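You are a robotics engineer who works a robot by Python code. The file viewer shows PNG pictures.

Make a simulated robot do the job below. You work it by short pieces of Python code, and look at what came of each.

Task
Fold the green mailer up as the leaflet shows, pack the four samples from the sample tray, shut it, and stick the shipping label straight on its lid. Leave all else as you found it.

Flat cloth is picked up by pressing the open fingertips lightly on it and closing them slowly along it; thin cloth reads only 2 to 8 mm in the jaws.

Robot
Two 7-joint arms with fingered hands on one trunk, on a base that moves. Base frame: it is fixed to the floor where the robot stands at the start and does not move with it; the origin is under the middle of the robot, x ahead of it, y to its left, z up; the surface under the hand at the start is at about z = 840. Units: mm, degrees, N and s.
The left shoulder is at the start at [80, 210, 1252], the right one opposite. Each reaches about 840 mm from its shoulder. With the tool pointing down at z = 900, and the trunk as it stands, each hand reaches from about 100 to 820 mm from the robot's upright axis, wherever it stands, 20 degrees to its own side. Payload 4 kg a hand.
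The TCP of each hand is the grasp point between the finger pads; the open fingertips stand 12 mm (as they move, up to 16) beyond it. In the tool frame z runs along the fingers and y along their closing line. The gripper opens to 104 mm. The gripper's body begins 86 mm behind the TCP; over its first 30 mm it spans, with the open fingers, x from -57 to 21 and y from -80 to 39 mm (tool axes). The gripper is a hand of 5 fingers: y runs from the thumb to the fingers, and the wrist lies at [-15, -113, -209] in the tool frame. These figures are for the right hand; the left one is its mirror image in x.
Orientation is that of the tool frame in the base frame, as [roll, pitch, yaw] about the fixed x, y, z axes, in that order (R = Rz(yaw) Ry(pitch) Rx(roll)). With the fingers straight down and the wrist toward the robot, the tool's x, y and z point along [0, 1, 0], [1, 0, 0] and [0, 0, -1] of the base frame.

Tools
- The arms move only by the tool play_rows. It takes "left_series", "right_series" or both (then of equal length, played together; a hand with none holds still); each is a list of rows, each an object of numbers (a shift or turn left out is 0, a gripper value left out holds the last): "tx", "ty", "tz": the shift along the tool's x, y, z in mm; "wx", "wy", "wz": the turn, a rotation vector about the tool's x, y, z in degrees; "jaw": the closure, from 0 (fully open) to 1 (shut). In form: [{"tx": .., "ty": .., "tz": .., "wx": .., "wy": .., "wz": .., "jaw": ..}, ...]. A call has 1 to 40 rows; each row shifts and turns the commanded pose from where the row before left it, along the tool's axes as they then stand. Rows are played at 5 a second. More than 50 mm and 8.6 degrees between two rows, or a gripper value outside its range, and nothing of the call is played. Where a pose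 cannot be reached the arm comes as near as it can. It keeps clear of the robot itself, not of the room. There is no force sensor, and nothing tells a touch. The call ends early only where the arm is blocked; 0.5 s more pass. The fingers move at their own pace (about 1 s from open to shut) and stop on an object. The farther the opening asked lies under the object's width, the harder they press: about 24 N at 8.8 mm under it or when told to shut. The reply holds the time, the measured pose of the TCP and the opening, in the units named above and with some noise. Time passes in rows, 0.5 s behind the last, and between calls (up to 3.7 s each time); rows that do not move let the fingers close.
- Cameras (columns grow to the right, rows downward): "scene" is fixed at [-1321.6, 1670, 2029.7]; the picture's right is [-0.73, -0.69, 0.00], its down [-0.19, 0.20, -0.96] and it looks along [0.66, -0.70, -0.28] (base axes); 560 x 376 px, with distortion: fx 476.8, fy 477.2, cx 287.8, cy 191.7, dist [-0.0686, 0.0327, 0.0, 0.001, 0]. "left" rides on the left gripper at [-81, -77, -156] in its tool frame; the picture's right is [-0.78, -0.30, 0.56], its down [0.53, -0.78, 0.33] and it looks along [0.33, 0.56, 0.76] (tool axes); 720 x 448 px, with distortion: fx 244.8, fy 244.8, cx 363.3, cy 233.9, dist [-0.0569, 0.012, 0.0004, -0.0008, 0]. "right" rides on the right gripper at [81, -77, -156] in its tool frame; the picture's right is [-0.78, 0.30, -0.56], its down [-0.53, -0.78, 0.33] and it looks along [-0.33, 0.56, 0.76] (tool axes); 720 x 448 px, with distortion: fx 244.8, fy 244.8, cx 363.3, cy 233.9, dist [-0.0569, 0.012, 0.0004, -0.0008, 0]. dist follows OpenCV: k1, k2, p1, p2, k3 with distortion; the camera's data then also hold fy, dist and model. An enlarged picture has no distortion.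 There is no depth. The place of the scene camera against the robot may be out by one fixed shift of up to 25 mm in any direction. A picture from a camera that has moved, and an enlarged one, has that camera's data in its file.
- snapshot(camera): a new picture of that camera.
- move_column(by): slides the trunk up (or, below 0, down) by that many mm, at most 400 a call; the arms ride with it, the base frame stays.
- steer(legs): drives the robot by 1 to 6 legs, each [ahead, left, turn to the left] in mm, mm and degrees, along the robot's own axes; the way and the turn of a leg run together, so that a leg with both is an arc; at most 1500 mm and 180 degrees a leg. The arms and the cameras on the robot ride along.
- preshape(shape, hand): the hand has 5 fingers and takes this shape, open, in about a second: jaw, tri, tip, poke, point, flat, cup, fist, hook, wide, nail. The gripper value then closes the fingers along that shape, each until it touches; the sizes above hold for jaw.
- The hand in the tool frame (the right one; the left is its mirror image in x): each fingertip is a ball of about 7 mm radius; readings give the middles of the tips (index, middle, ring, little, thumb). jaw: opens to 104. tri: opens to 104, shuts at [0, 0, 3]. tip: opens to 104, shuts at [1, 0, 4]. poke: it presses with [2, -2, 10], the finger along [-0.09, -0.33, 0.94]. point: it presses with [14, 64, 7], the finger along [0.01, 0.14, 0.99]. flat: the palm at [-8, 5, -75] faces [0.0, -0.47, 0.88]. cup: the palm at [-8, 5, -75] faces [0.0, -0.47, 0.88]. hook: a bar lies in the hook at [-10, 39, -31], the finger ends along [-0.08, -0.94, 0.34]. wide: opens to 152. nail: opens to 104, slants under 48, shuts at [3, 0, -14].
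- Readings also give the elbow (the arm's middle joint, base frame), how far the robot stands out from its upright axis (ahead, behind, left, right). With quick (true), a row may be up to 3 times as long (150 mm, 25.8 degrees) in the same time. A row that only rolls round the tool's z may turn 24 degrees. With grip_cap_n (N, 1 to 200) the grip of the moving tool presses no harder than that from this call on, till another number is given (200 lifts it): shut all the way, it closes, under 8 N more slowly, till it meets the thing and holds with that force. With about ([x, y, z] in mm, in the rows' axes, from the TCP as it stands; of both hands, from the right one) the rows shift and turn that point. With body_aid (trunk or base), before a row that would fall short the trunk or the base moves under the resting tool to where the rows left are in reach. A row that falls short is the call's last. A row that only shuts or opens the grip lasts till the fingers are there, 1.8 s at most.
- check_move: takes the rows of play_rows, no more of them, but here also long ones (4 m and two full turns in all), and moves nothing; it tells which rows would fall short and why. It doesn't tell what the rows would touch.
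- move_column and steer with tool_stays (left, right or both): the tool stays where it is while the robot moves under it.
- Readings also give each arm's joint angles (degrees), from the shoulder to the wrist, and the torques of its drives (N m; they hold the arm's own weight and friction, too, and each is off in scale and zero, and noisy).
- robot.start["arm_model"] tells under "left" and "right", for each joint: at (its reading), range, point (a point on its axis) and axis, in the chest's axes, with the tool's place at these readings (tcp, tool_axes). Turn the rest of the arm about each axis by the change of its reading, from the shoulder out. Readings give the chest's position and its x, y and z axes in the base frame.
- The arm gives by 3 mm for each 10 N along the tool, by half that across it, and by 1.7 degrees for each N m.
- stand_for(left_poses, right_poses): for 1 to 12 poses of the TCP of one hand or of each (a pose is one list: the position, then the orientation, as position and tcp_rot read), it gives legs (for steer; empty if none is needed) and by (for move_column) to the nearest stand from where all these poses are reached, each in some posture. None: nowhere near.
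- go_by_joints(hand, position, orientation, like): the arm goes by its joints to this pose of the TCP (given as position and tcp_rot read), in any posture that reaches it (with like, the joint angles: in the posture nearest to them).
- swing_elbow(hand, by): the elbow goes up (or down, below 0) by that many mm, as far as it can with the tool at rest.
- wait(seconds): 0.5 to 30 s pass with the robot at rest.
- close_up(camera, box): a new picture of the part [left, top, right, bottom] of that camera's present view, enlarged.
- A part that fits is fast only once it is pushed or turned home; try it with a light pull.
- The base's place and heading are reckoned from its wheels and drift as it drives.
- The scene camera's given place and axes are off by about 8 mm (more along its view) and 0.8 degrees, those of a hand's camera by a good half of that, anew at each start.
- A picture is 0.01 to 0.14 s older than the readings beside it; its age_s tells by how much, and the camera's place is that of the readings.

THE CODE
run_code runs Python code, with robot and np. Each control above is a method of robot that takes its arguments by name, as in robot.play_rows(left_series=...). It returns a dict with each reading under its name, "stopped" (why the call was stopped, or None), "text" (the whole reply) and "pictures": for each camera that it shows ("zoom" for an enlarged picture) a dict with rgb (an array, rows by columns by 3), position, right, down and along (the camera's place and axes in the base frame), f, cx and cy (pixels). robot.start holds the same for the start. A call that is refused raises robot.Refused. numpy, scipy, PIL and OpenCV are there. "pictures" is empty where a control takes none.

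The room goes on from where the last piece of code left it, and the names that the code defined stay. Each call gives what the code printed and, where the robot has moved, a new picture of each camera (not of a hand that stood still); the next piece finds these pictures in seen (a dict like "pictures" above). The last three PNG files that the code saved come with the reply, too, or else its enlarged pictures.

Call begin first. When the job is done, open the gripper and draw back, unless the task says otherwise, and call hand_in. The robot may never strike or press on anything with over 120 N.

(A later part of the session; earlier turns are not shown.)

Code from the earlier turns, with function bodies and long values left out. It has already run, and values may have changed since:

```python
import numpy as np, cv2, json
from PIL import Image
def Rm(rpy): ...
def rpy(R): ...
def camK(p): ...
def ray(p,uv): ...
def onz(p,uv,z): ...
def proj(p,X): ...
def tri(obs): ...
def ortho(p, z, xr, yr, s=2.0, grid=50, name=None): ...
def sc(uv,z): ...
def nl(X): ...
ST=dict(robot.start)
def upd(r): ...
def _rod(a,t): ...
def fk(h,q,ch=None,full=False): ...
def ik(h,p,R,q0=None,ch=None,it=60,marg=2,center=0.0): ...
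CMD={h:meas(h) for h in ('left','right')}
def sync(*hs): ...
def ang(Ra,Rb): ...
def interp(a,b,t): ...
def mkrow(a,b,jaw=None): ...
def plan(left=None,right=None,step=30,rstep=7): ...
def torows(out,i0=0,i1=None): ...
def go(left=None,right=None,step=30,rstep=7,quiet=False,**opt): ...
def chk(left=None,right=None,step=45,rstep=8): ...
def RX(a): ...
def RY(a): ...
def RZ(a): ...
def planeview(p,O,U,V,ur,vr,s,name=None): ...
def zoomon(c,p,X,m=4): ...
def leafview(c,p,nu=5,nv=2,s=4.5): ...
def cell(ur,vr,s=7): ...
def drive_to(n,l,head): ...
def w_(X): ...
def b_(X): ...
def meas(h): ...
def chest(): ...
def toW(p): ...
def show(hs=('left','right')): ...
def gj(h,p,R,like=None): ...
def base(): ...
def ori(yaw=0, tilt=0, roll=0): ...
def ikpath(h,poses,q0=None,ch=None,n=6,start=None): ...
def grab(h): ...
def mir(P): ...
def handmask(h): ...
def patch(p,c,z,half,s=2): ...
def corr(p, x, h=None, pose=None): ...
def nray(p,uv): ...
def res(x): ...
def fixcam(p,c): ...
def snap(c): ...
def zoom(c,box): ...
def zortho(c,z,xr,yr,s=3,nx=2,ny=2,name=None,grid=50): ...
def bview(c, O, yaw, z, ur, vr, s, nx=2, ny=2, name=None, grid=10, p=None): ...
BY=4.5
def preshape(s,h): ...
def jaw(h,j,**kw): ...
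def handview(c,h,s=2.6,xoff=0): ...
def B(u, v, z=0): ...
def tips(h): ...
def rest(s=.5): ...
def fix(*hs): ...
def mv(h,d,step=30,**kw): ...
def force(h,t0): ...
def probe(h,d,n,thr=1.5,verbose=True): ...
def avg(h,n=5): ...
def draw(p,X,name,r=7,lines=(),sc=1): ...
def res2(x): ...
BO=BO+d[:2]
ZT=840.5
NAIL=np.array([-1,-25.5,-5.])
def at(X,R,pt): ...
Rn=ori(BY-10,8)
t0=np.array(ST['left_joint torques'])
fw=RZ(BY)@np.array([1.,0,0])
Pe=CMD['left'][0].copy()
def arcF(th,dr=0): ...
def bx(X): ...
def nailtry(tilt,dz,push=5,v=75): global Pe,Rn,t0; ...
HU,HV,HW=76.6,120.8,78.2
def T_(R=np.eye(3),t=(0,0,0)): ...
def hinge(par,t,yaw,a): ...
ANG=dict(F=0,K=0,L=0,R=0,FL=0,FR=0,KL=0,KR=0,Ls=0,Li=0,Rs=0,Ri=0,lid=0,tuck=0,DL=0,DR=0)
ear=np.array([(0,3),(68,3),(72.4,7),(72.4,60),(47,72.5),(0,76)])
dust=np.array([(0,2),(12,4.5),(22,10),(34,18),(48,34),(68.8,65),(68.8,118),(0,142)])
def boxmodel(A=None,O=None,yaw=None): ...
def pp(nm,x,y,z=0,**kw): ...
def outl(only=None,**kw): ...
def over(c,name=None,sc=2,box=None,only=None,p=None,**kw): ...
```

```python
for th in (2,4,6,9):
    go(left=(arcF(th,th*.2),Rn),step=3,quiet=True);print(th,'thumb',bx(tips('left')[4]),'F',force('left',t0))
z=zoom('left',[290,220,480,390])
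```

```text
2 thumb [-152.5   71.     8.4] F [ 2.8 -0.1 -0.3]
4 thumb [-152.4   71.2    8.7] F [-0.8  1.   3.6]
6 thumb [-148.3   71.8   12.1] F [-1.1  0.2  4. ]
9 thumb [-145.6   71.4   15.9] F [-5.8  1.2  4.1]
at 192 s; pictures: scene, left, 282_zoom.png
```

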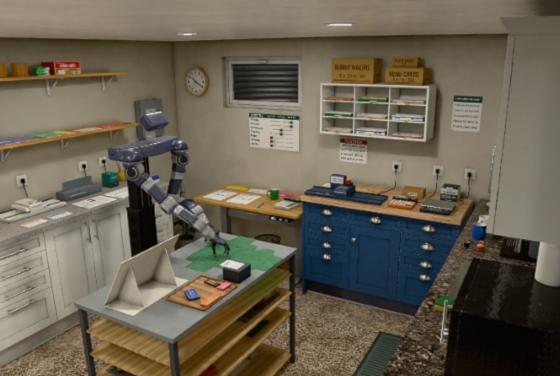

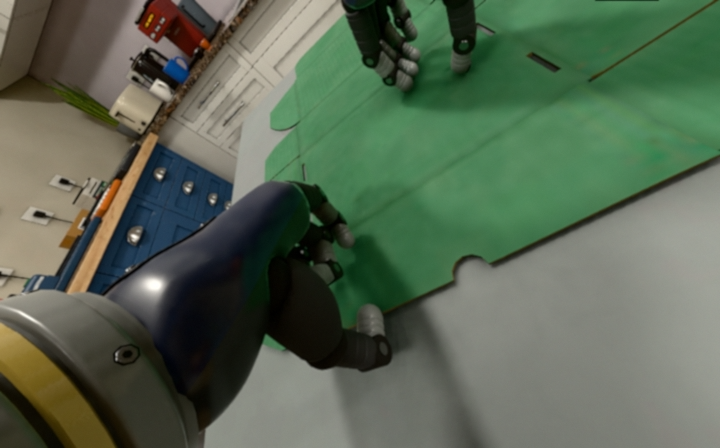

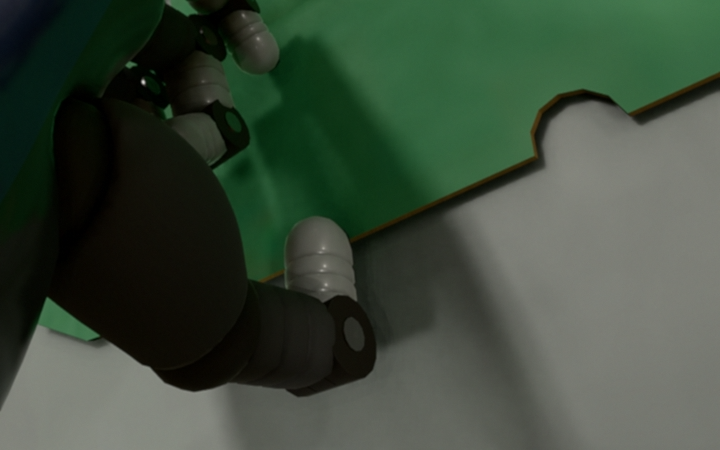

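```python
def green(im):
    im=im.astype(np.float32);return (im[...,1]-np.maximum(im[...,0],im[...,2]))/(im[...,1]+8)
def findslots(c,rad=28,verbose=True):
    p=snap(c);out=[]
    for su in(1,-1):
        for sv in(1,-1):
            X=B(40.5*su,114.6*sv,2.2);uv=proj(p,X)[0]
            if not(8<uv[0]<712 and 8<uv[1]<440): continue
            R=RZ(BY);z=zoomon(c,p,[X+R@np.array([a,b,0]) for a in(-rad-16,rad+16) for b in(-rad,rad)])
            im=planeview(z,X,R[:,0],R[:,1],(-rad-16,rad+16),(-rad,rad),4);g=cv2.GaussianBlur(green(im),(0,0),1)
            thr=.5*np.percentile(g,70)
            n,lab,st,cen=cv2.connectedComponentsWithStats((g<thr).astype(np.uint8))
            best=None
            for k in range(1,n):
                pts=np.argwhere(lab==k)[:,::-1].astype(np.float32);(cx,cy),(w,h),a=cv2.minAreaRect(pts);L,Wd=max(w,h)/4,min(w,h)/4
                if 28<L<35 and 3<Wd<6.5:
                    q=X+R@np.array([(cx+.5)/4-rad-16,rad-(cy+.5)/4,0])
                    if best is None or np.linalg.norm(q-X)<np.linalg.norm(best-X): best=q
            if best is not None: out.append((np.array([40.5*su,114.6*sv]),best[:2]))
    return out
def locate(cs=('left','right'),rad=28,set=True):
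    global BO,BY
    o=[s for c in cs for s in findslots(c,rad)]
    if len({tuple(a) for a,b in o})<2: print('too few',o);return
    A_=np.array([a for a,b in o]);B_=np.array([b for a,b in o]);a=A_-A_.mean(0);b=B_-B_.mean(0)
    th=np.degrees(np.arctan2((a[:,0]*b[:,1]-a[:,1]*b[:,0]).sum(),(a*b).sum()));R=RZ(th)[:2,:2];O=B_.mean(0)-R@A_.mean(0)
    print('pose',O,round(th,2),'n',len(o),'res',np.linalg.norm(A_@R.T+O-B_,axis=1))
    if set: BO,BY=O,th
go(left=(CMD['left'][0]+[0,0,30],CMD['left'][1]),right=(CMD['right'][0]+[0,0,30],CMD['right'][1]),quiet=True)
go(left=([540,130,980],ori(-35,0)),right=([560,-110,980],ori(35,0)))
preshape('jaw','left');preshape('jaw','right')
locate()
def drive(x,y,head=0.0):
    (bx_,by_),h=base();d=RZ(-h)@np.array([x-bx_,y-by_,0]);legs=[[float(d[0]),float(d[1]),0]]
    if abs(head-h)>1.5: legs.append([0,0,float(head-h)])
    r=upd(robot.steer(legs=legs));sync();print(r['stopped'],base())
drive(-90,110);r=upd(robot.move_column(by=-50));sync();locate();show()
```

```text
left p [543.4 125.7 978.5] rel [ -0.1  -0.5 -34.9] err [ 3.4 -4.3 -1.5] 0.5 w 44.8 q [ 46.  41. -74.  89.  42. -62.  -4.]
right p [ 561.2 -108.3  974.8] rel [-0.1 -0.2 35. ] err [ 1.2  1.7 -5.2] 0.2 w 41.5 q [-43.  35.  60.  86.  -1. -80. -54.]
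pose [588.8  -0.3] 1.78 n 8 res [0.1 1.1 0.3 1.1 1.4 0.4 1.4 0.4]
None (array([-95.2, 109.4]), 0.6999999999999886)
pose [589.9  -3.2] 1.68 n 5 res [0.9 0.8 0.3 0.9 0.9]
left p [433.8 236.  928.6] rel [  0.   -0.4 -35. ] err [0. 0. 0.] 0.0 w 98.5 q [ 46.  41. -75.  89.  42. -62.  -4.]
right p [451.9   1.6 926.4] rel [-0.1 -0.3 35. ] err [0. 0. 0.] 0.0 w 98.2 q [-43.  35.  60.  85.  -1. -80. -54.]
at 201 s; pictures: scene, right, left, 307_zoom.png, 308_zoom.png, 309_zoom.png
```

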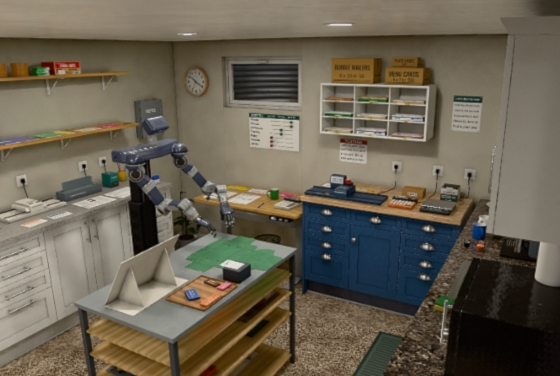

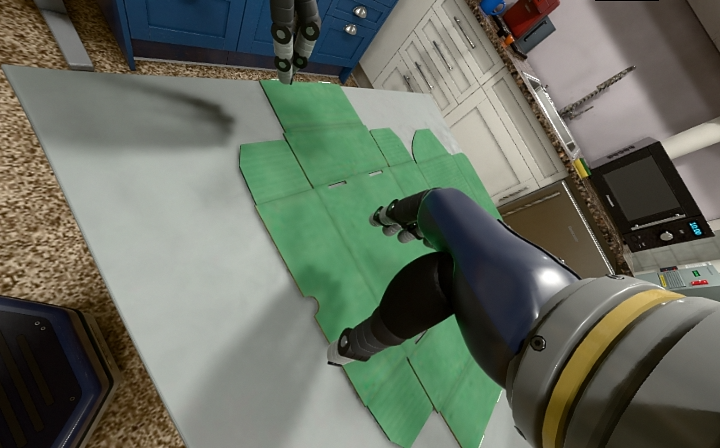

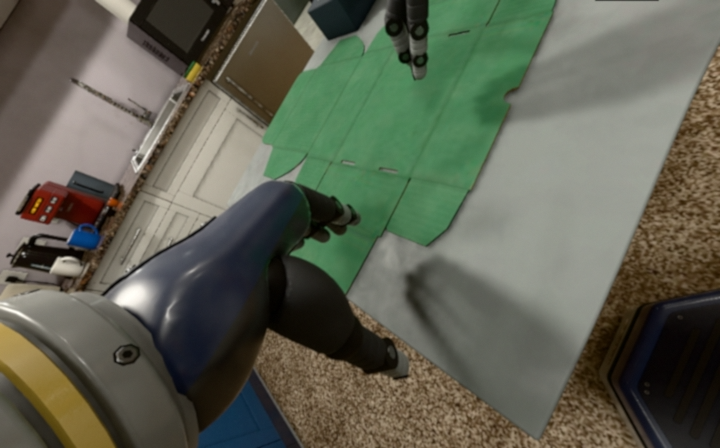

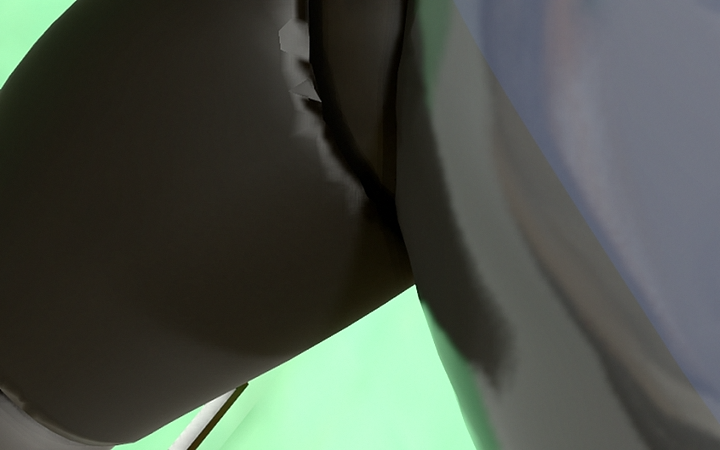

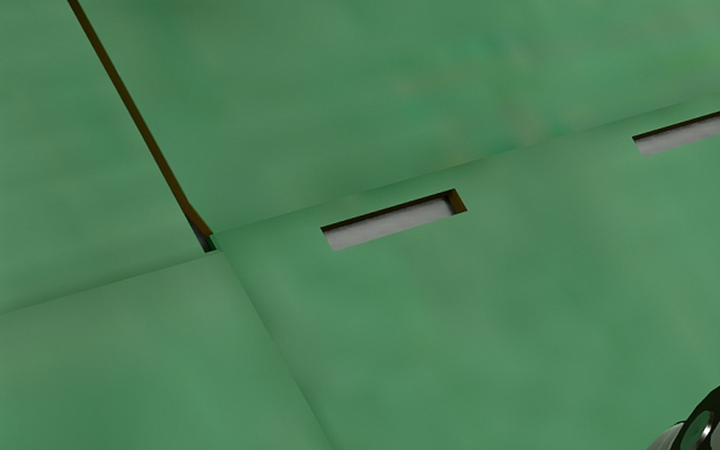

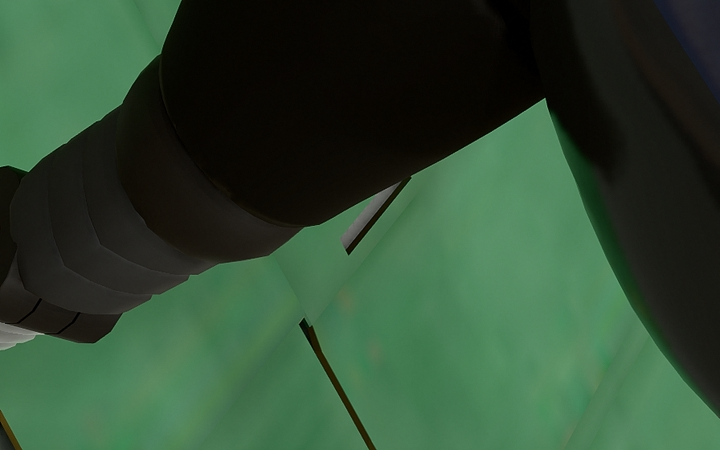

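```python
def tiny(): Image.fromarray(np.zeros((2,2,3),np.uint8)).save('t.png')
pl=snap('left');pr=snap('right')
print(onz(pl,[(537,438),(705,55),(350,298)],ZT));print(onz(pr,[(2,66),(185,445),(255,80),(430,94)],ZT))
def touch(hs,z0,F=6,stepmm=1.5,n=10):
    # go down until each hand's read z lags its aim
    e0={h:meas(h)[0][2]-CMD[h][0][2] for h in hs};t0={h:np.array(ST[h+'_joint torques']) for h in hs};act=list(hs)
    for i in range(n):
        go(quiet=True,**{h:(CMD[h][0]-[0,0,stepmm],CMD[h][1]) for h in act})
        for h in list(act):
            f=-force(h,t0[h])[2]
            if f>F: act.remove(h);print(h,'F',round(f,1),'cmd z',CMD[h][0][2].round(1),'tips z',tips(h)[:,2]-ZT)
        if not act: break
    if act: print('no contact',act)
go(left=(B(-10,65,50),ori(-35,-1)),right=(B(-10,-140,50),ori(35,-1)),quiet=True)
go(left=(B(-10,65,20),ori(-35,-1)),right=(B(-10,-140,20),ori(35,-1)));
touch(('left','right'),0,6)
d=np.array([432,160,0])-np.r_[BO,0]
go(left=(CMD['left'][0]+d,CMD['left'][1]),right=(CMD['right'][0]+d,CMD['right'][1]),step=12)
BO=BO+d[:2];locate();tiny()
```

```text
[[303.6 273.6 840.5]
 [310.8 -47.2 840.5]
 [503.  275.3 840.5]]
[[304.3 272.6 840.5]
 [308.1 -44.7 840.5]
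 [507.  278.3 840.5]
 [964.8 284.3 840.5]]
left p [580.8  60.8 858.4] rel [ -0.1   0.8 -35. ] err [ 2.9 -0.7 -2.1] 0.2 w 98.5 q [-15.  63. -53.  12.  60. -35. -17.]
right p [ 585.3 -143.6  860.1] rel [ 0.1  1.3 35.1] err [ 1.3 -0.1 -0.4] 0.3 w 98.2 q [  3.  57.  50.  26.  -7. -60. -72.]
left F 6.6 cmd z 853.0 tips z [10.7 10.3 13.4 31.3 12.1]
right F 6.8 cmd z 851.5 tips z [10.4 10.  13.5 32.9 13.5]
left p [420.1 222.6 854.7] rel [ -0.2   0.1 -35.2] err [ 0.  -2.1  1.7] 0.9 w 97.1 q [ 47.  33. -79.  82.  37. -53.  -8.]
right p [425.2  19.1 854.5] rel [-0.3  0.3 34.8] err [-0.9 -0.7  3. ] 0.8 w 98.2 q [-51.  25.  63.  82.   5. -68. -50.]
too few []
at 215 s; pictures: scene, right, left
```

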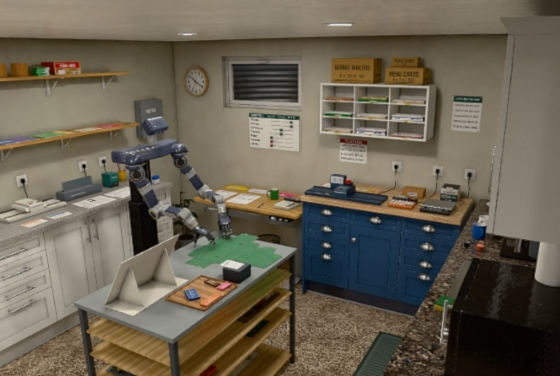

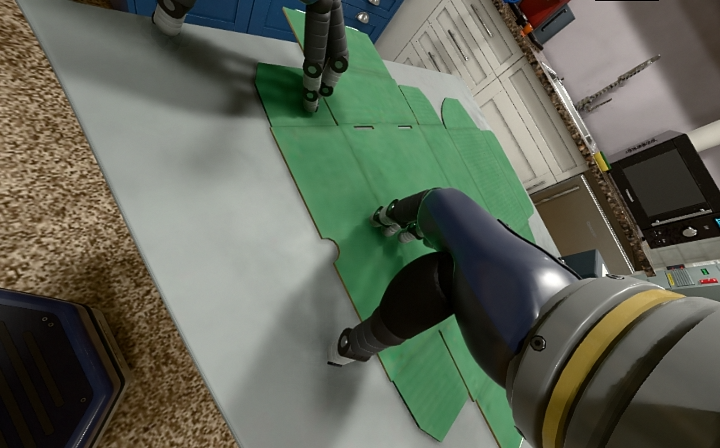

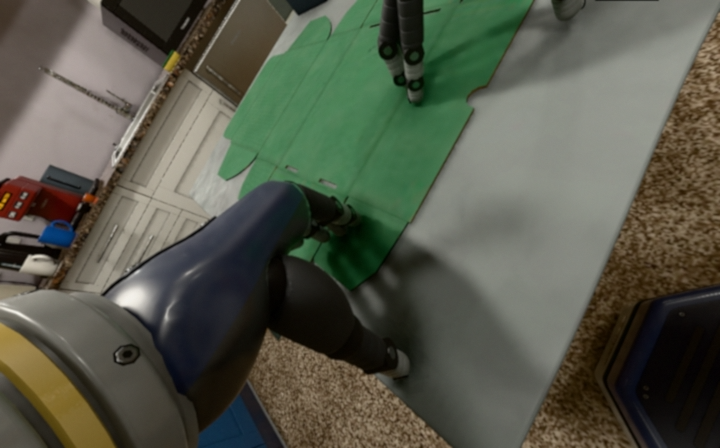

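```python
go(left=(CMD['left'][0]+[0,0,25],CMD['left'][1]),right=(CMD['right'][0]+[0,0,25],CMD['right'][1]),quiet=True)
go(left=([480,190,960],ori(-25,0)),right=([480,-90,960],ori(25,0)),quiet=True)
preshape('flat','left');preshape('flat','right')
pr=snap('right');print(onz(pr,[(0,0)],ZT))
BO=np.array([560.,25.]);locate(rad=50);locate()
print(ST['left_fingertips'],ST['right_fingertips'])
_=over('right','a.png',sc=1.5)
```

```text
[408.9 310.  840.5]
pose [568.1  45.4] -1.88 n 8 res [0.4 0.9 0.3 1.  0.3 0.4 0.4 0.4]
pose [568.2  45.3] -1.89 n 8 res [0.4 0.8 0.3 0.9 0.2 0.3 0.3 0.5]
[[-10.8, 94.5, -21.3], [10.8, 105.2, -18.3], [33.5, 97.7, -23.9], [55.4, 76.1, -35.9], [-40.3, 56.0, -47.3]] [[11.9, 92.6, -21.2], [-10.8, 101.1, -14.7], [-32.2, 92.4, -19.1], [-53.6, 72.3, -32.1], [47.2, 52.1, -46.6]]
at 220 s; pictures: scene, right, left, a.png
```

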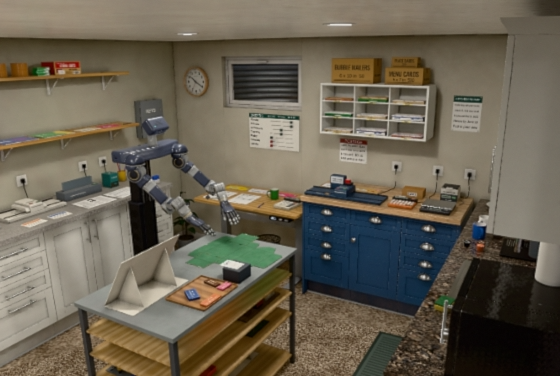

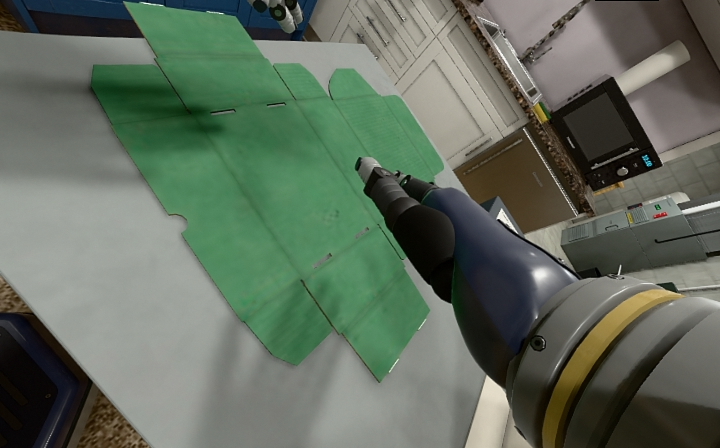

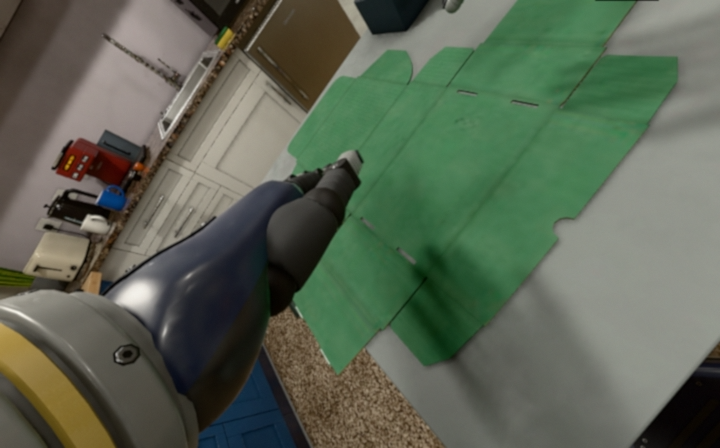

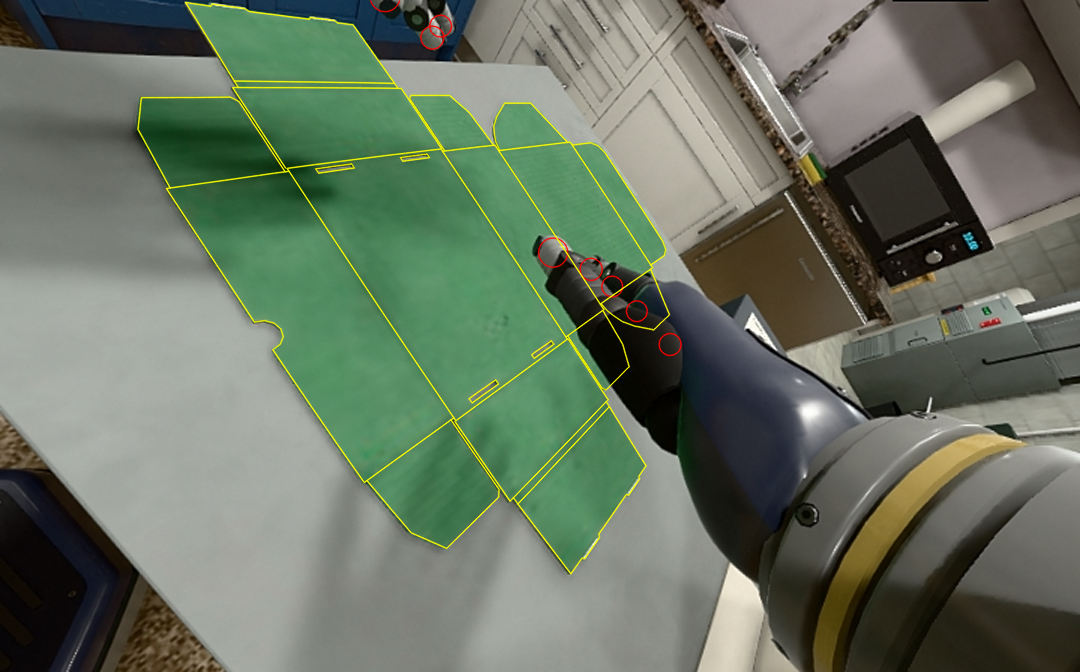

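```python
def tp(h,pt): return np.array(pt,float)*([1,1,1] if h=='right' else [-1,1,1])
FLAT=(-11,103,-11)
go(left=at(B(30,55,30),ori(-20,0),tp('left',FLAT)),right=at(B(30,-160,30),ori(20,0),FLAT),quiet=True)
go(left=at(B(30,55,8),ori(-20,0),tp('left',FLAT)),right=at(B(30,-160,8),ori(20,0),FLAT));
touch(('left','right'),0,5,n=14)
def drag(hs,O,yaw,step=10,frac=1.0):
    global BO,BY
    dR=RZ((yaw-BY)*frac);O=BO+(np.array(O,float)-BO)*frac
    go(step=step,rstep=3,quiet=True,**{h:(np.r_[O,0]+dR@(CMD[h][0]-np.r_[BO,0]),dR@CMD[h][1]) for h in hs})
    BO=O;BY=BY+(yaw-BY)*frac;print('want',BO,BY)
drag(('left','right'),(415,165),0,frac=.3);locate(rad=40);tiny()
```

```text
left p [500.7 122.9 836.1] rel [ -0.    0.  -19.7] err [ 1.3 -1.3 -1.4] 0.3 w 0.2 q [ 10.  44. -66.  57.  23. -47.  28.]
right p [ 492.  -141.8  837.2] rel [ 0.2 -0.1 20.2] err [-0.4 -1.3 -0.3] 0.3 w 0.3 q [-20.  37.  62.  65.   0. -65. -62.]
right F 5.1 cmd z 821.0 tips z [10.9  6.9 10.4 22.  32.6]
left F 5.3 cmd z 818.0 tips z [10.2  5.9  8.3 20.2 31.2]
want [522.2  81.2] -1.3232690312896844
pose [544.9  62. ] -2.37 n 4 res [1.2 1.3 1.  1.6]
at 234 s; pictures: scene, right, left
```

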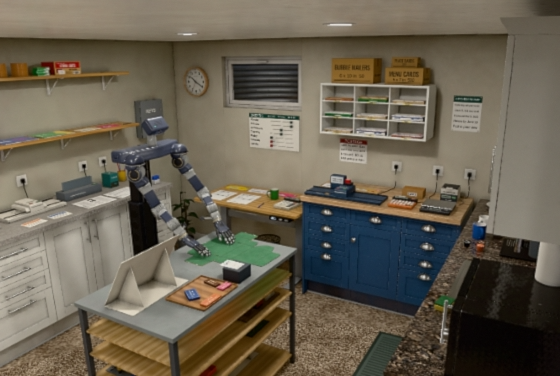

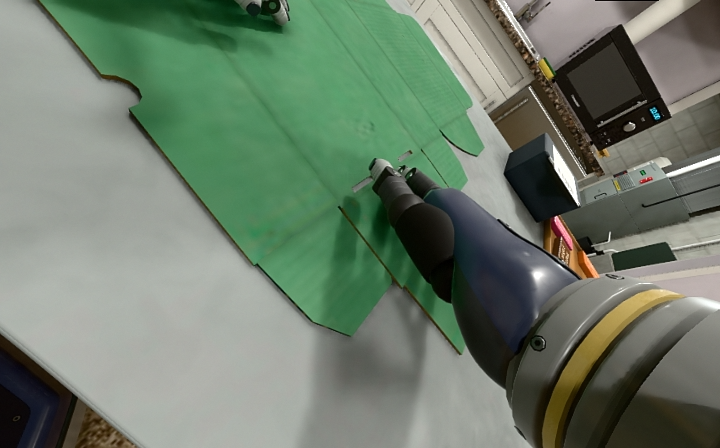

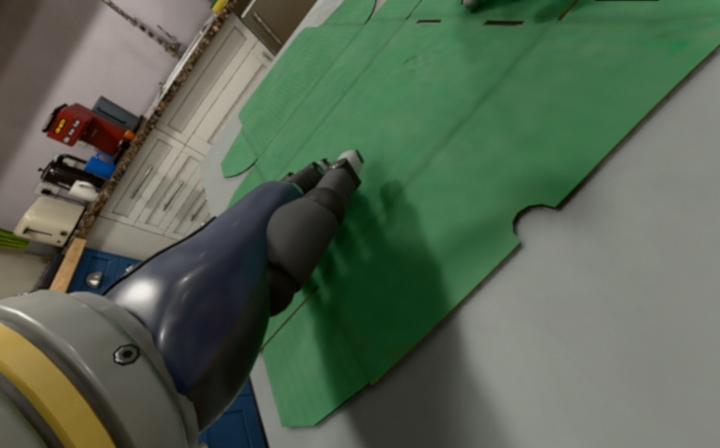

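```python
print(ST['left_fingertips'],ST['right_fingertips']);show()
t0={h:np.array(ST[h+'_joint torques']) for h in('left','right')}
go(left=(CMD['left'][0]-[0,0,6],CMD['left'][1]),right=(CMD['right'][0]-[0,0,6],CMD['right'][1]),step=3)
print([force(h,t0[h]) for h in t0]);print(ST['left_fingertips'],ST['right_fingertips'])
drag(('left','right'),(415,165),0,frac=.3,step=6);locate(rad=40);tiny();show()
```

```text
[[-11.2, 96.8, -25.2], [10.7, 107.7, -20.1], [32.3, 97.9, -23.3], [55.4, 76.1, -35.9], [-40.3, 56.0, -47.3]] [[12.1, 96.3, -25.1], [-10.6, 107.4, -20.4], [-32.5, 98.0, -24.2], [-54.4, 75.9, -36.2], [39.7, 57.5, -47.4]]
left p [456.3 159.  823.1] rel [  0.1  -1.9 -20. ] err [ 3.6 -0.5  5.1] 2.0 w 0.2 q [ 25.  33. -71.  70.  16. -47.  26.]
right p [ 449.8 -110.   826. ] rel [-0.3 -0.9 19.8] err [ 1.6 -4.7  5. ] 1.2 w 0.3 q [-34.  27.  67.  75.   6. -63. -57.]
left p [455.3 158.  822.2] rel [  0.1  -2.6 -20. ] err [ 2.6 -1.4 10.2] 2.7 w 0.2 q [ 25.  33. -71.  70.  15. -46.  26.]
right p [ 449.2 -108.7  819.8] rel [-0.3 -1.6 19.8] err [ 1.  -3.4  4.8] 1.8 w 0.3 q [-34.  27.  67.  74.   7. -62. -58.]
[array([-2.9,  1.9, -1.6]), array([-3.5,  1.5, -1.4])]
[[-11.2, 96.8, -25.2], [10.8, 107.2, -21.0], [32.3, 97.9, -23.3], [55.4, 76.1, -35.9], [-40.3, 56.0, -47.3]] [[12.1, 97.1, -25.2], [-11.6, 109.2, -22.6], [-32.7, 98.8, -24.1], [-54.4, 75.9, -36.2], [39.7, 57.5, -47.4]]
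want [506.   92.9] -1.6594834163123338
too few [(array([  40.5, -114.6]), array([568.8, -47.2]))]
left p [418.8 186.3 820.7] rel [  0.4  -2.9 -19.2] err [ 6.3 -2.9  8.7] 3.0 w 0.2 q [ 40.  24. -78.  80.  11. -48.  20.]
right p [414.5 -79.6 821.9] rel [-0.4 -2.5 20.1] err [ 3.2 -4.   6.9] 2.8 w 96.0 q [-49.  17.  72.  83.  12. -60. -49.]
at 237 s; pictures: scene, right, left
```

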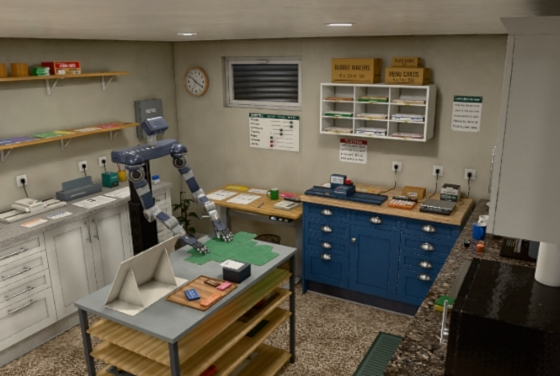

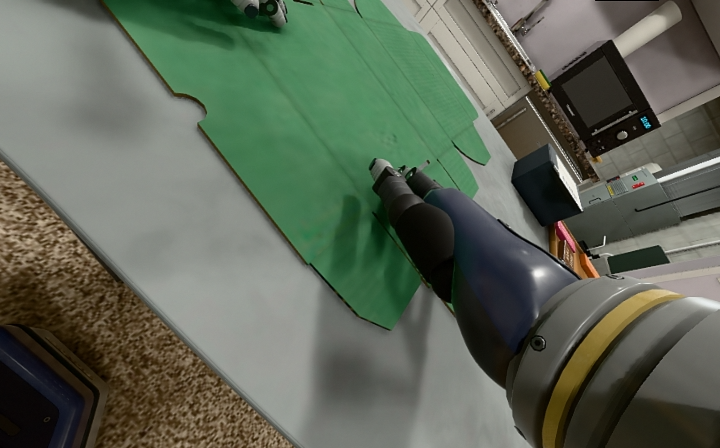

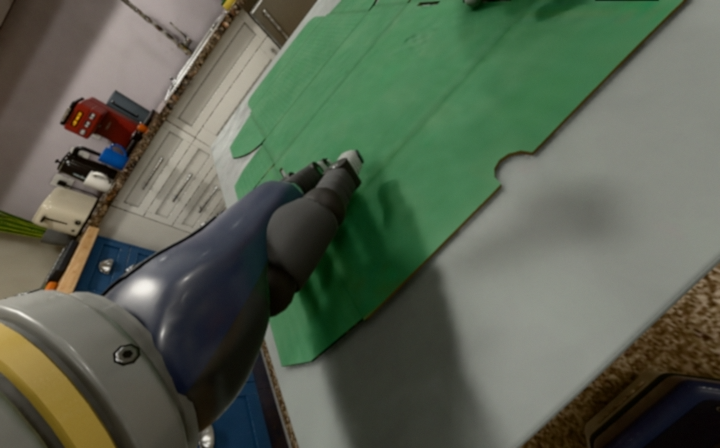

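```python
def liftboth(dz,**kw): return go(left=(CMD['left'][0]+[0,0,dz],CMD['left'][1]),right=(CMD['right'][0]+[0,0,dz],CMD['right'][1]),quiet=True,**kw)
def stroke(O,yaw,vl=20,vr=-190,u=55,gain=2.0,mx=130):
    global BO,BY
    d=(np.array(O,float)-BO)*gain;k=min(1,mx/np.linalg.norm(d));d*=k;dy=(yaw-BY)*gain*k
    P=lambda z:dict(left=at(B(u,vl,z),ori(-20,0),tp('left',FLAT)),right=at(B(u,vr,z),ori(20,0),FLAT))
    go(quiet=True,**P(25));go(quiet=True,step=8,**P(-9))
    O0,Y0=BO.copy(),BY
    drag(('left','right'),BO+d,BY+dy,step=10);BO=O0+d/gain;BY=Y0+dy/gain
    liftboth(90);locate(rad=40)
liftboth(90);BO=np.array([526.,75.]);locate(rad=40)
stroke((415,165),0);tiny()
```

```text
pose [529.2  71.7] -3.06 n 6 res [0.4 1.2 0.3 0.7 0.4 0.1]
want [428.5 154. ] -0.36260615280236186
pose [470.3 146.6] 3.29 n 7 res [40.1  6.8 40.4  5.2 38.1  8.1 41.3]
at 246 s; pictures: scene, right, left
```

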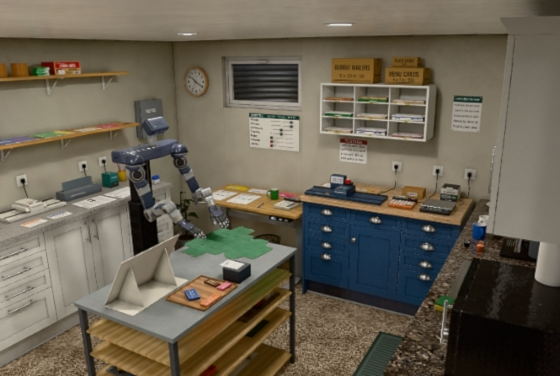

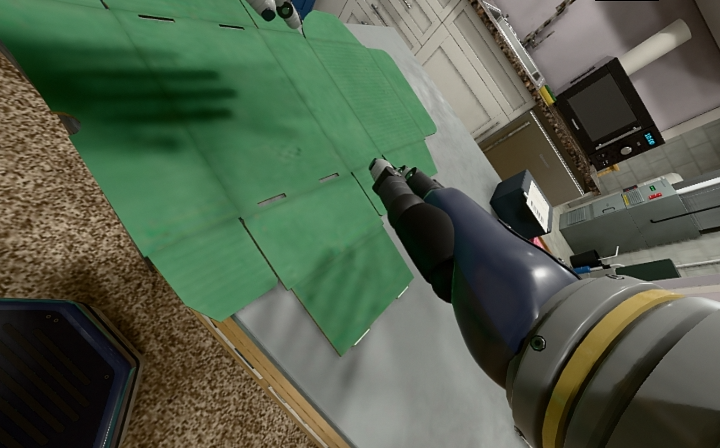

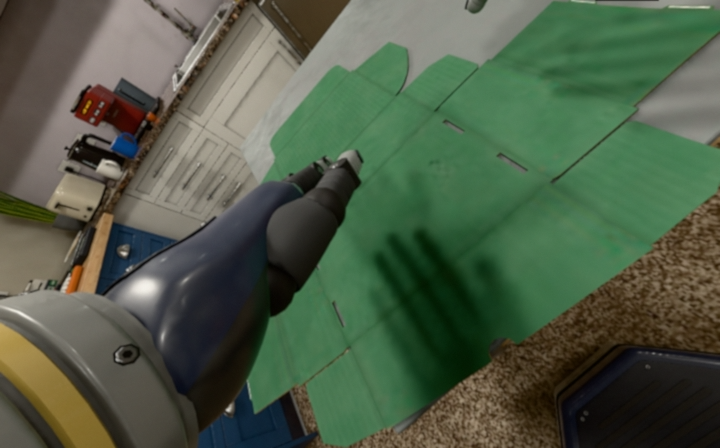

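```python
BO=np.array([430.,152.]);BY=0;locate(rad=20);locate(rad=15)
stroke((412,165),0,gain=1.0);tiny()
```

```text
pose [449.9 148. ] -5.86 n 4 res [1.  0.8 1.  0.8]
pose [450.3 147.9] -5.99 n 7 res [1.1 2.  0.9 1.3 1.1 0.9 0.6]
want [412. 165.] 0.0
pose [423.5 163.1] -3.47 n 7 res [1.3 1.2 0.9 0.8 0.4 0.8 0.5]
at 251 s; pictures: scene, right, left
```

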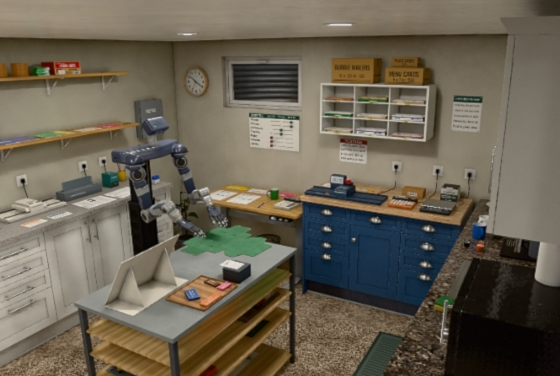

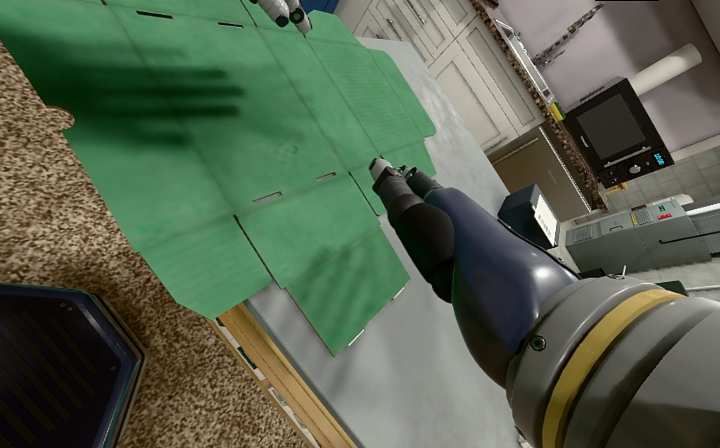

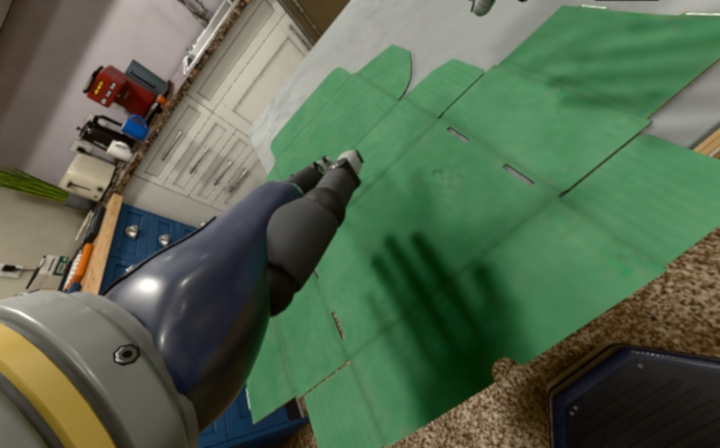

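```python
from matplotlib.path import Path as MPath
_CH={ # right hand: index(PIP,DIP,tip), thumb(MCP,IP,tip), others curled?
'jaw0':([(50.5,-35),(59.5,-9.5),(58.6,3.5)],[(0,-39,-52),(0,-51,-16.5),(0,-59,2)],0),
'jaw.6':([(46,-33),(40,-7),(28,4)],[(0,-41,-52),(0,-35.5,-15),(0,-29,3)],0),
'jaw1':([(24.5,-33.5),(15.5,-8.5),(5,4)],[(0,-27,-47),(0,-9,-16),(0,-3,1)],0),
'wide':([(80,-57),(88,-28),(82,-14)],[(0,-45,-55),(0,-63,-27),(0,-84,-15)],0),
'nail':([(62,-41.5),(49.5,-17.5),(29.4,-14)],[(0,-45.5,-52),(0,-50.5,-20.5),(1,-31,-14.6)],1),
'tip0':([(50.5,-35),(59.5,-9.5),(58.6,3.5)],[(0,-39,-52),(0,-51,-16.5),(0,-59,2)],1),
'tip1':([(21,-33),(12,-8.5),(2,3)],[(0,-27,-47),(0,-12,-14),(0,-5,2)],1),
'poke':([(22,-33.5),(11,-9),(1.4,2.7)],[(3,-45,-51),(6,-17,-25),(8,-2,-40)],1),
'point':([(50.5,-33.5),(59.5,-8.5),(63,2)],[(12,-15.5,-51),(16,17,-25),(18,37,-24)],1),
'flat':([(68,-48),(85,-30),(96,-22)],[(25,15,-73),(34,40,-57),(40,56,-47)],2)}
def lerpch(a,b,t): return ([tuple(np.array(p)*(1-t)+np.array(q)*t) for p,q in zip(a[0],b[0])],[tuple(np.array(p)*(1-t)+np.array(q)*t) for p,q in zip(a[1],b[1])],a[2])
def handpts(shape,j=0):
    if shape=='jaw': ch=lerpch(_CH['jaw0'],_CH['jaw.6'],j/.6) if j<=.6 else lerpch(_CH['jaw.6'],_CH['jaw1'],(j-.6)/.4)
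    elif shape=='tip':
        ch=lerpch(_CH['jaw0'],_CH['jaw.6'],j/.6) if j<=.6 else lerpch(_CH['jaw.6'],_CH['tip1'],(j-.6)/.4);ch=(ch[0],ch[1],1)
    else: ch=_CH[shape]
    S=[]
    def cap(nm,a,b,ra,rb):
        a=np.array(a,float);b=np.array(b,float);n=max(2,int(np.linalg.norm(b-a)/6)+1)
        for t in np.linspace(0,1,n): S.append((nm,a+(b-a)*t,ra+(rb-ra)*t))
    ix={'point':13,'poke':2,'nail':1,'tip':1,'flat':12}.get(shape,6)
    for nm,x0,x1,dz in(('index',8,ix,0),('middle',-11,-11,0),('ring',-28,-28,-4),('little',-45,-44,-18)):
        c=ch[0]
        if nm!='index' and ch[2]==1: c=[(33,-28),(3.6,-30),(-4,-47)];dz={'middle':0,'ring':-7,'little':-15}[nm]
        P=[(x0,37+dz*.5,-81+dz*.3)]+[(x0+(x1-x0)*f,y,z+dz) for f,(y,z) in zip((.5,.8,1),c)]
        if ch[2]==2: P=[P[0]]+[(x*(1+.2*f*(nm!='index')),y+f*{'index':0,'middle':11,'ring':1,'little':-20}[nm],z-dz+f*{'index':0,'middle':4,'ring':0,'little':-13}[nm]) for f,(x,y,z) in zip((.5,.8,1),P[1:])]
        cap(nm+'1',P[0],P[1],10,9);cap(nm+'2',P[1],P[2],9,8);cap(nm+'3',P[2],P[3],7.5,7)
    T=[(3,-24.5,-95)]+ch[1];cap('thumb1',T[0],T[1],15,13);cap('thumb2',T[1],T[2],10,9);cap('thumb3',T[2],T[3],8,7)
    for x in(3,-18,-40): cap('palm',(x,28,-87),(x*.6-7,-35,-118),15,24)
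    cap('wrist',(-15,-52,-128),(-15,-113,-209),34,42);cap('cam',(81,-85,-167),(30,-80,-165),28,22)
    return [s[0] for s in S],np.array([s[1] for s in S]),np.array([s[2] for s in S])
def handW(h,P,shape,j=0):
    n,X,r=handpts(shape,j);X=X*([1,1,1] if h=='right' else [-1,1,1]);return n,X@P[1].T+P[0],r
def polyd(M,pl,X):
    L=(X-M[:3,3])@M[:3,:3];pl=np.array(pl,float);a=pl;b=np.roll(pl,-1,0);ab=b-a
    t=np.clip(((L[:,None,:2]-a)*ab).sum(2)/np.maximum((ab*ab).sum(1),1e-9),0,1);d=np.linalg.norm(L[:,None,:2]-a-t[...,None]*ab,axis=2).min(1)
    d[MPath(pl).contains_points(L[:,:2])]=0
    return np.hypot(d,np.maximum(abs(L[:,2]+1.1)-1.1,0))*np.where(L[:,2]>-1.1,1,1)
def clear(h,P,shape,j=0,A=None,thr=6,other=None,skip=()):
    n,X,r=handW(h,P,shape,j);o=[]
    for k,(M,pl) in boxmodel(A).items():
        if k.startswith('slot') or k in skip: continue
        d=polyd(M,pl,X)-r;i=d.argmin()
        if d[i]<thr: o.append(f'{k}:{n[i]}:{d[i]:.0f}')
    dt=np.linalg.norm(np.c_[np.maximum(305-X[:,0],0),np.maximum(X[:,1]-276,0),np.maximum(X[:,2]-ZT,0)],axis=1)-r;i=dt.argmin()
    if dt[i]<thr: o.append(f'TABLE:{n[i]}:{dt[i]:.0f}')
    if other is not None:
        n2,X2,r2=handW(*other);D=np.linalg.norm(X[:,None]-X2[None],axis=2)-r[:,None]-r2[None];i,k=np.unravel_index(D.argmin(),D.shape)
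        if D[i,k]<25: o.append(f'HAND:{n[i]}-{n2[k]}:{D[i,k]:.0f}')
    return ' '.join(o)
THN=(1,-31,-14.6)
HL=(B(35,50,12),ori(BY-75,0))
def fw_pose(th,v=-60,rad=64,tilt=25):
    X=pp('F',rad,-v,-9.4,A={'F':th});return at(X,ori(BY+10,tilt),THN)
print(clear('left',HL,'jaw',.3,A={'F':130}))
for th in(-8,0,20,45,70,90,110,130):
    P=fw_pose(th);print(th,clear('right',P,'nail',A={'F':max(th,0)},other=('left',HL,'jaw',.3)),ik('right',*P))
print(ik('left',*HL))
```

```text
Traceback (most recent call last):
  File "code38", line 2, in <module>
    from matplotlib.path import Path as MPath
ModuleNotFoundError: No module named 'matplotlib'
at 251 s; pictures: none, as the robot has not moved
```

```python
_CH={
'jaw0':([(50.5,-35),(59.5,-9.5),(58.6,3.5)],[(0,-39,-52),(0,-51,-16.5),(0,-59,2)],0),
'jaw.6':([(46,-33),(40,-7),(28,4)],[(0,-41,-52),(0,-35.5,-15),(0,-29,3)],0),
'jaw1':([(24.5,-33.5),(15.5,-8.5),(5,4)],[(0,-27,-47),(0,-9,-16),(0,-3,1)],0),
'wide':([(72,-52),(81,-28),(82,-14)],[(0,-45,-55),(0,-63,-27),(0,-84,-15)],0),
'nail':([(62,-41.5),(49.5,-17.5),(29.4,-14)],[(0,-45.5,-52),(0,-50.5,-20.5),(1,-31,-14.6)],1),
'tip1':([(21,-33),(12,-8.5),(2,3)],[(0,-27,-47),(0,-12,-14),(0,-5,2)],1),
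'poke':([(22,-33.5),(11,-9),(1.4,2.7)],[(3,-45,-51),(6,-17,-25),(8,-2,-40)],1),
'point':([(50.5,-33.5),(59.5,-8.5),(63,2)],[(12,-15.5,-51),(16,17,-25),(18,37,-24)],1),
'flat':([(68,-48),(85,-30),(96,-22)],[(25,15,-73),(34,40,-57),(40,56,-47)],2)}
def lerpch(a,b,t): return ([tuple(np.array(p)*(1-t)+np.array(q)*t) for p,q in zip(a[0],b[0])],[tuple(np.array(p)*(1-t)+np.array(q)*t) for p,q in zip(a[1],b[1])],a[2])
import functools
@functools.lru_cache(None)
def handpts(shape,j=0):
    if shape=='jaw': ch=lerpch(_CH['jaw0'],_CH['jaw.6'],j/.6) if j<=.6 else lerpch(_CH['jaw.6'],_CH['jaw1'],(j-.6)/.4)
    elif shape=='tip':
        ch=lerpch(_CH['jaw0'],_CH['jaw.6'],j/.6) if j<=.6 else lerpch(_CH['jaw.6'],_CH['tip1'],(j-.6)/.4);ch=(ch[0],ch[1],1)
    else: ch=_CH[shape]
    S=[]
    def cap(nm,a,b,ra,rb):
        a=np.array(a,float);b=np.array(b,float);n=max(2,int(np.linalg.norm(b-a)/6)+1)
        for t in np.linspace(0,1,n): S.append((nm,a+(b-a)*t,ra+(rb-ra)*t))
    ix={'point':13,'poke':2,'nail':1,'tip':1,'flat':12}.get(shape,6)
    for nm,x0,x1,dz in(('index',8,ix,0),('middle',-11,-11,0),('ring',-28,-28,-4),('little',-45,-44,-18)):
        c=ch[0]
        if nm!='index' and ch[2]==1: c=[(33,-28),(3.6,-30),(-4,-47)];dz={'middle':0,'ring':-7,'little':-15}[nm]
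        P=[(x0,37+dz*.5,-81+dz*.3)]+[(x0+(x1-x0)*f,y,z+dz) for f,(y,z) in zip((.5,.8,1),c)]
        if ch[2]==2: P=[P[0]]+[(x*(1+.2*f*(nm!='index')),y+f*{'index':0,'middle':11,'ring':1,'little':-20}[nm],z-dz+f*{'index':0,'middle':4,'ring':0,'little':-13}[nm]) for f,(x,y,z) in zip((.5,.8,1),P[1:])]
        cap(nm+'1',P[0],P[1],10,9);cap(nm+'2',P[1],P[2],9,8);cap(nm+'3',P[2],P[3],7.5,7)
    T=[(3,-24.5,-95)]+ch[1];cap('thumb1',T[0],T[1],15,13);cap('thumb2',T[1],T[2],10,9);cap('thumb3',T[2],T[3],8,7)
    for x in(3,-18,-40): cap('palm',(x,28,-87),(x*.6-7,-35,-118),15,24)
    cap('wrist',(-15,-52,-128),(-15,-113,-209),34,42);cap('cam',(86,-85,-167),(30,-80,-165),28,22)
    return [s[0] for s in S],np.array([s[1] for s in S]),np.array([s[2] for s in S])
def handW(h,P,shape,j=0):
    n,X,r=handpts(shape,j);X=X*([1,1,1] if h=='right' else [-1,1,1]);return n,X@P[1].T+P[0],r
def inpoly(pl,Q):
    a=pl;b=np.roll(pl,-1,0);x=Q[:,0,None];y=Q[:,1,None]
    c=((a[:,1]>y)!=(b[:,1]>y))&(x<(b[:,0]-a[:,0])*(y-a[:,1])/(b[:,1]-a[:,1]+1e-12)+a[:,0]);return c.sum(1)%2==1
def polyd(M,pl,X):
    L=(X-M[:3,3])@M[:3,:3];pl=np.array(pl,float);a=pl;b=np.roll(pl,-1,0);ab=b-a
    t=np.clip(((L[:,None,:2]-a)*ab).sum(2)/np.maximum((ab*ab).sum(1),1e-9),0,1);d=np.linalg.norm(L[:,None,:2]-a-t[...,None]*ab,axis=2).min(1)
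    d[inpoly(pl,L[:,:2])]=0
    return np.hypot(d,np.maximum(abs(L[:,2]+1.1)-1.1,0))
def clear(h,P,shape,j=0,A=None,thr=6,other=None,skip=()):
    n,X,r=handW(h,P,shape,j);o=[]
    for k,(M,pl) in boxmodel(A).items():
        if k.startswith('slot') or k in skip: continue
        d=polyd(M,pl,X)-r;i=d.argmin()
        if d[i]<thr: o.append(f'{k}:{n[i]}:{d[i]:.0f}')
    dt=np.linalg.norm(np.c_[np.maximum(305-X[:,0],0),np.maximum(X[:,1]-276,0),np.maximum(X[:,2]-ZT,0)],axis=1)-r;i=dt.argmin()
    if dt[i]<thr: o.append(f'TABLE:{n[i]}:{dt[i]:.0f}')
    if other is not None:
        n2,X2,r2=handW(*other);D=np.linalg.norm(X[:,None]-X2[None],axis=2)-r[:,None]-r2[None];i,k=np.unravel_index(D.argmin(),D.shape)
        if D[i,k]<25: o.append(f'HAND:{n[i]}-{n2[k]}:{D[i,k]:.0f}')
    return ' '.join(o)
THN=(1,-31,-14.6)
HL=(B(35,50,12),ori(BY-65,0))
def fw_pose(th,v=-60,rad=64,tilt=25):
    X=pp('F',rad,-v,-9.4,A={'F':th});return at(X,ori(BY+10,tilt),THN)
print(clear('left',HL,'jaw',.3,A={'F':130}))
for th in(-8,0,20,45,70,90,110,130):
    P=fw_pose(th);print(th,clear('right',P,'nail',A={'F':max(th,0)},other=('left',HL,'jaw',.3)),ik('right',*P))
print(ik('left',*HL))
```

```text
base:index3:-1 K:ring3:3 TABLE:index3:1
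-8 base:index3:3 F:thumb2:-1 TABLE:index3:2 (array([-57.4, -10.4,   5.1,  88.3, -61.8, -45.9,  79.4]), 0.04054313164247562)
0 F:thumb2:-1 (array([-58.4, -10.8,   5.6,  90.3, -60.4, -47.1,  77.8]), 0.01824564577502976)
20 F:thumb3:0 (array([-61.8, -11.2,   8.5,  94.8, -56.8, -49.7,  73.4]), 0.00041346978116953284)
45 F:thumb3:0 (array([-67.8, -10.2,  15.8,  98.7, -51.7, -51.7,  67. ]), 0.07368099352211077)
70 F:thumb3:0 (array([-74. ,  -7.6,  25.7,  99.9, -46.8, -51.4,  60.1]), 0.0007265017680628638)
90 F:thumb3:0 (array([-78.8,  -4.6,  34.9,  98.7, -43.5, -49.3,  54.4]), 0.05698467934311684)
110 F:thumb3:0 (array([-83.1,  -0.8,  44.5,  95.8, -41.3, -45.6,  48.7]), 0.002539148262390268)
130 F:thumb3:0 (array([-86.4,   3.7,  53.9,  91.5, -40.2, -40.5,  43.1]), 0.06849080384084921)
(array([ 30.1,  48.8, -71.8,  56.8,  77.2, -56.7, -57.2]), 0.003463571032709167)
at 251 s; pictures: none, as the robot has not moved
```

```python
def hold(h,P,F=8):
    go(quiet=True,**{h:(P[0]+[0,0,35],P[1])});go(quiet=True,step=15,**{h:(P[0]+[0,0,7],P[1])});fix(h);touch((h,),0,F)
HL=(B(22,45,13),ori(BY-65,0))
go(left=(HL[0]+[0,0,70],HL[1]),right=([300,60,950],ori(BY+10,20)))
preshape('jaw','left');jaw('left',.3);preshape('nail','right');jaw('right',.55);print(ST['right_fingertips'])
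hold('left',HL,9)
P=fw_pose(-5)
go(right=[(P[0]+[-35,0,60],P[1]),(P[0]+[-35,0,0],P[1])]);fix('right')
go(right=[P],step=8)
go(right=[fw_pose(t) for t in(0,10,20,30,45)],step=8)
_=over('right','a.png',A={'F':45},sc=1.5)
```

```text
left p [449.5 206.4 922.6] rel [ -0.3   0.1 -68.7] err [ 1.3 -0.3 -0.9] 0.4 w 0.2 q [ 33.  50. -68.  70.  72. -66. -47.]
right p [301.4  59.7 950.7] rel [  0.1 -20.    6.5] err [ 1.4 -0.3  0.7] 0.1 w 96.0 q [-72. -19.  24. 120. -34. -62.  51.]
[[1.0, 30.7, -13.9], [-9.3, -2.6, -47.3], [-25.8, -6.7, -55.9], [-37.0, -9.0, -61.6], [0.3, -31.3, -14.5]]
left F 10.8 cmd z 848.5 tips z [11.2 11.9 15.3 28.1 11. ]
right p [278.9 112.6 828.4] rel [  0.1 -24.7   6.5] err [-0.9 -2.   0.8] 0.3 w 44.7 q [-76. -15.  12.  92. -61. -55.  86.]
right p [315.  115.2 827.3] rel [ -0.2 -25.2   6.6] err [ 0.2  0.7 -0.3] 0.3 w 44.7 q [-73. -11.  17.  89. -60. -49.  82.]
right p [325.3 114.8 881.7] rel [ -0.3 -25.5   6.7] err [-0.5  0.9  0.5] 0.6 w 46.8 q [-72. -10.  18.  98. -53. -52.  69.]
at 272 s; pictures: scene, right, left, a.png
```

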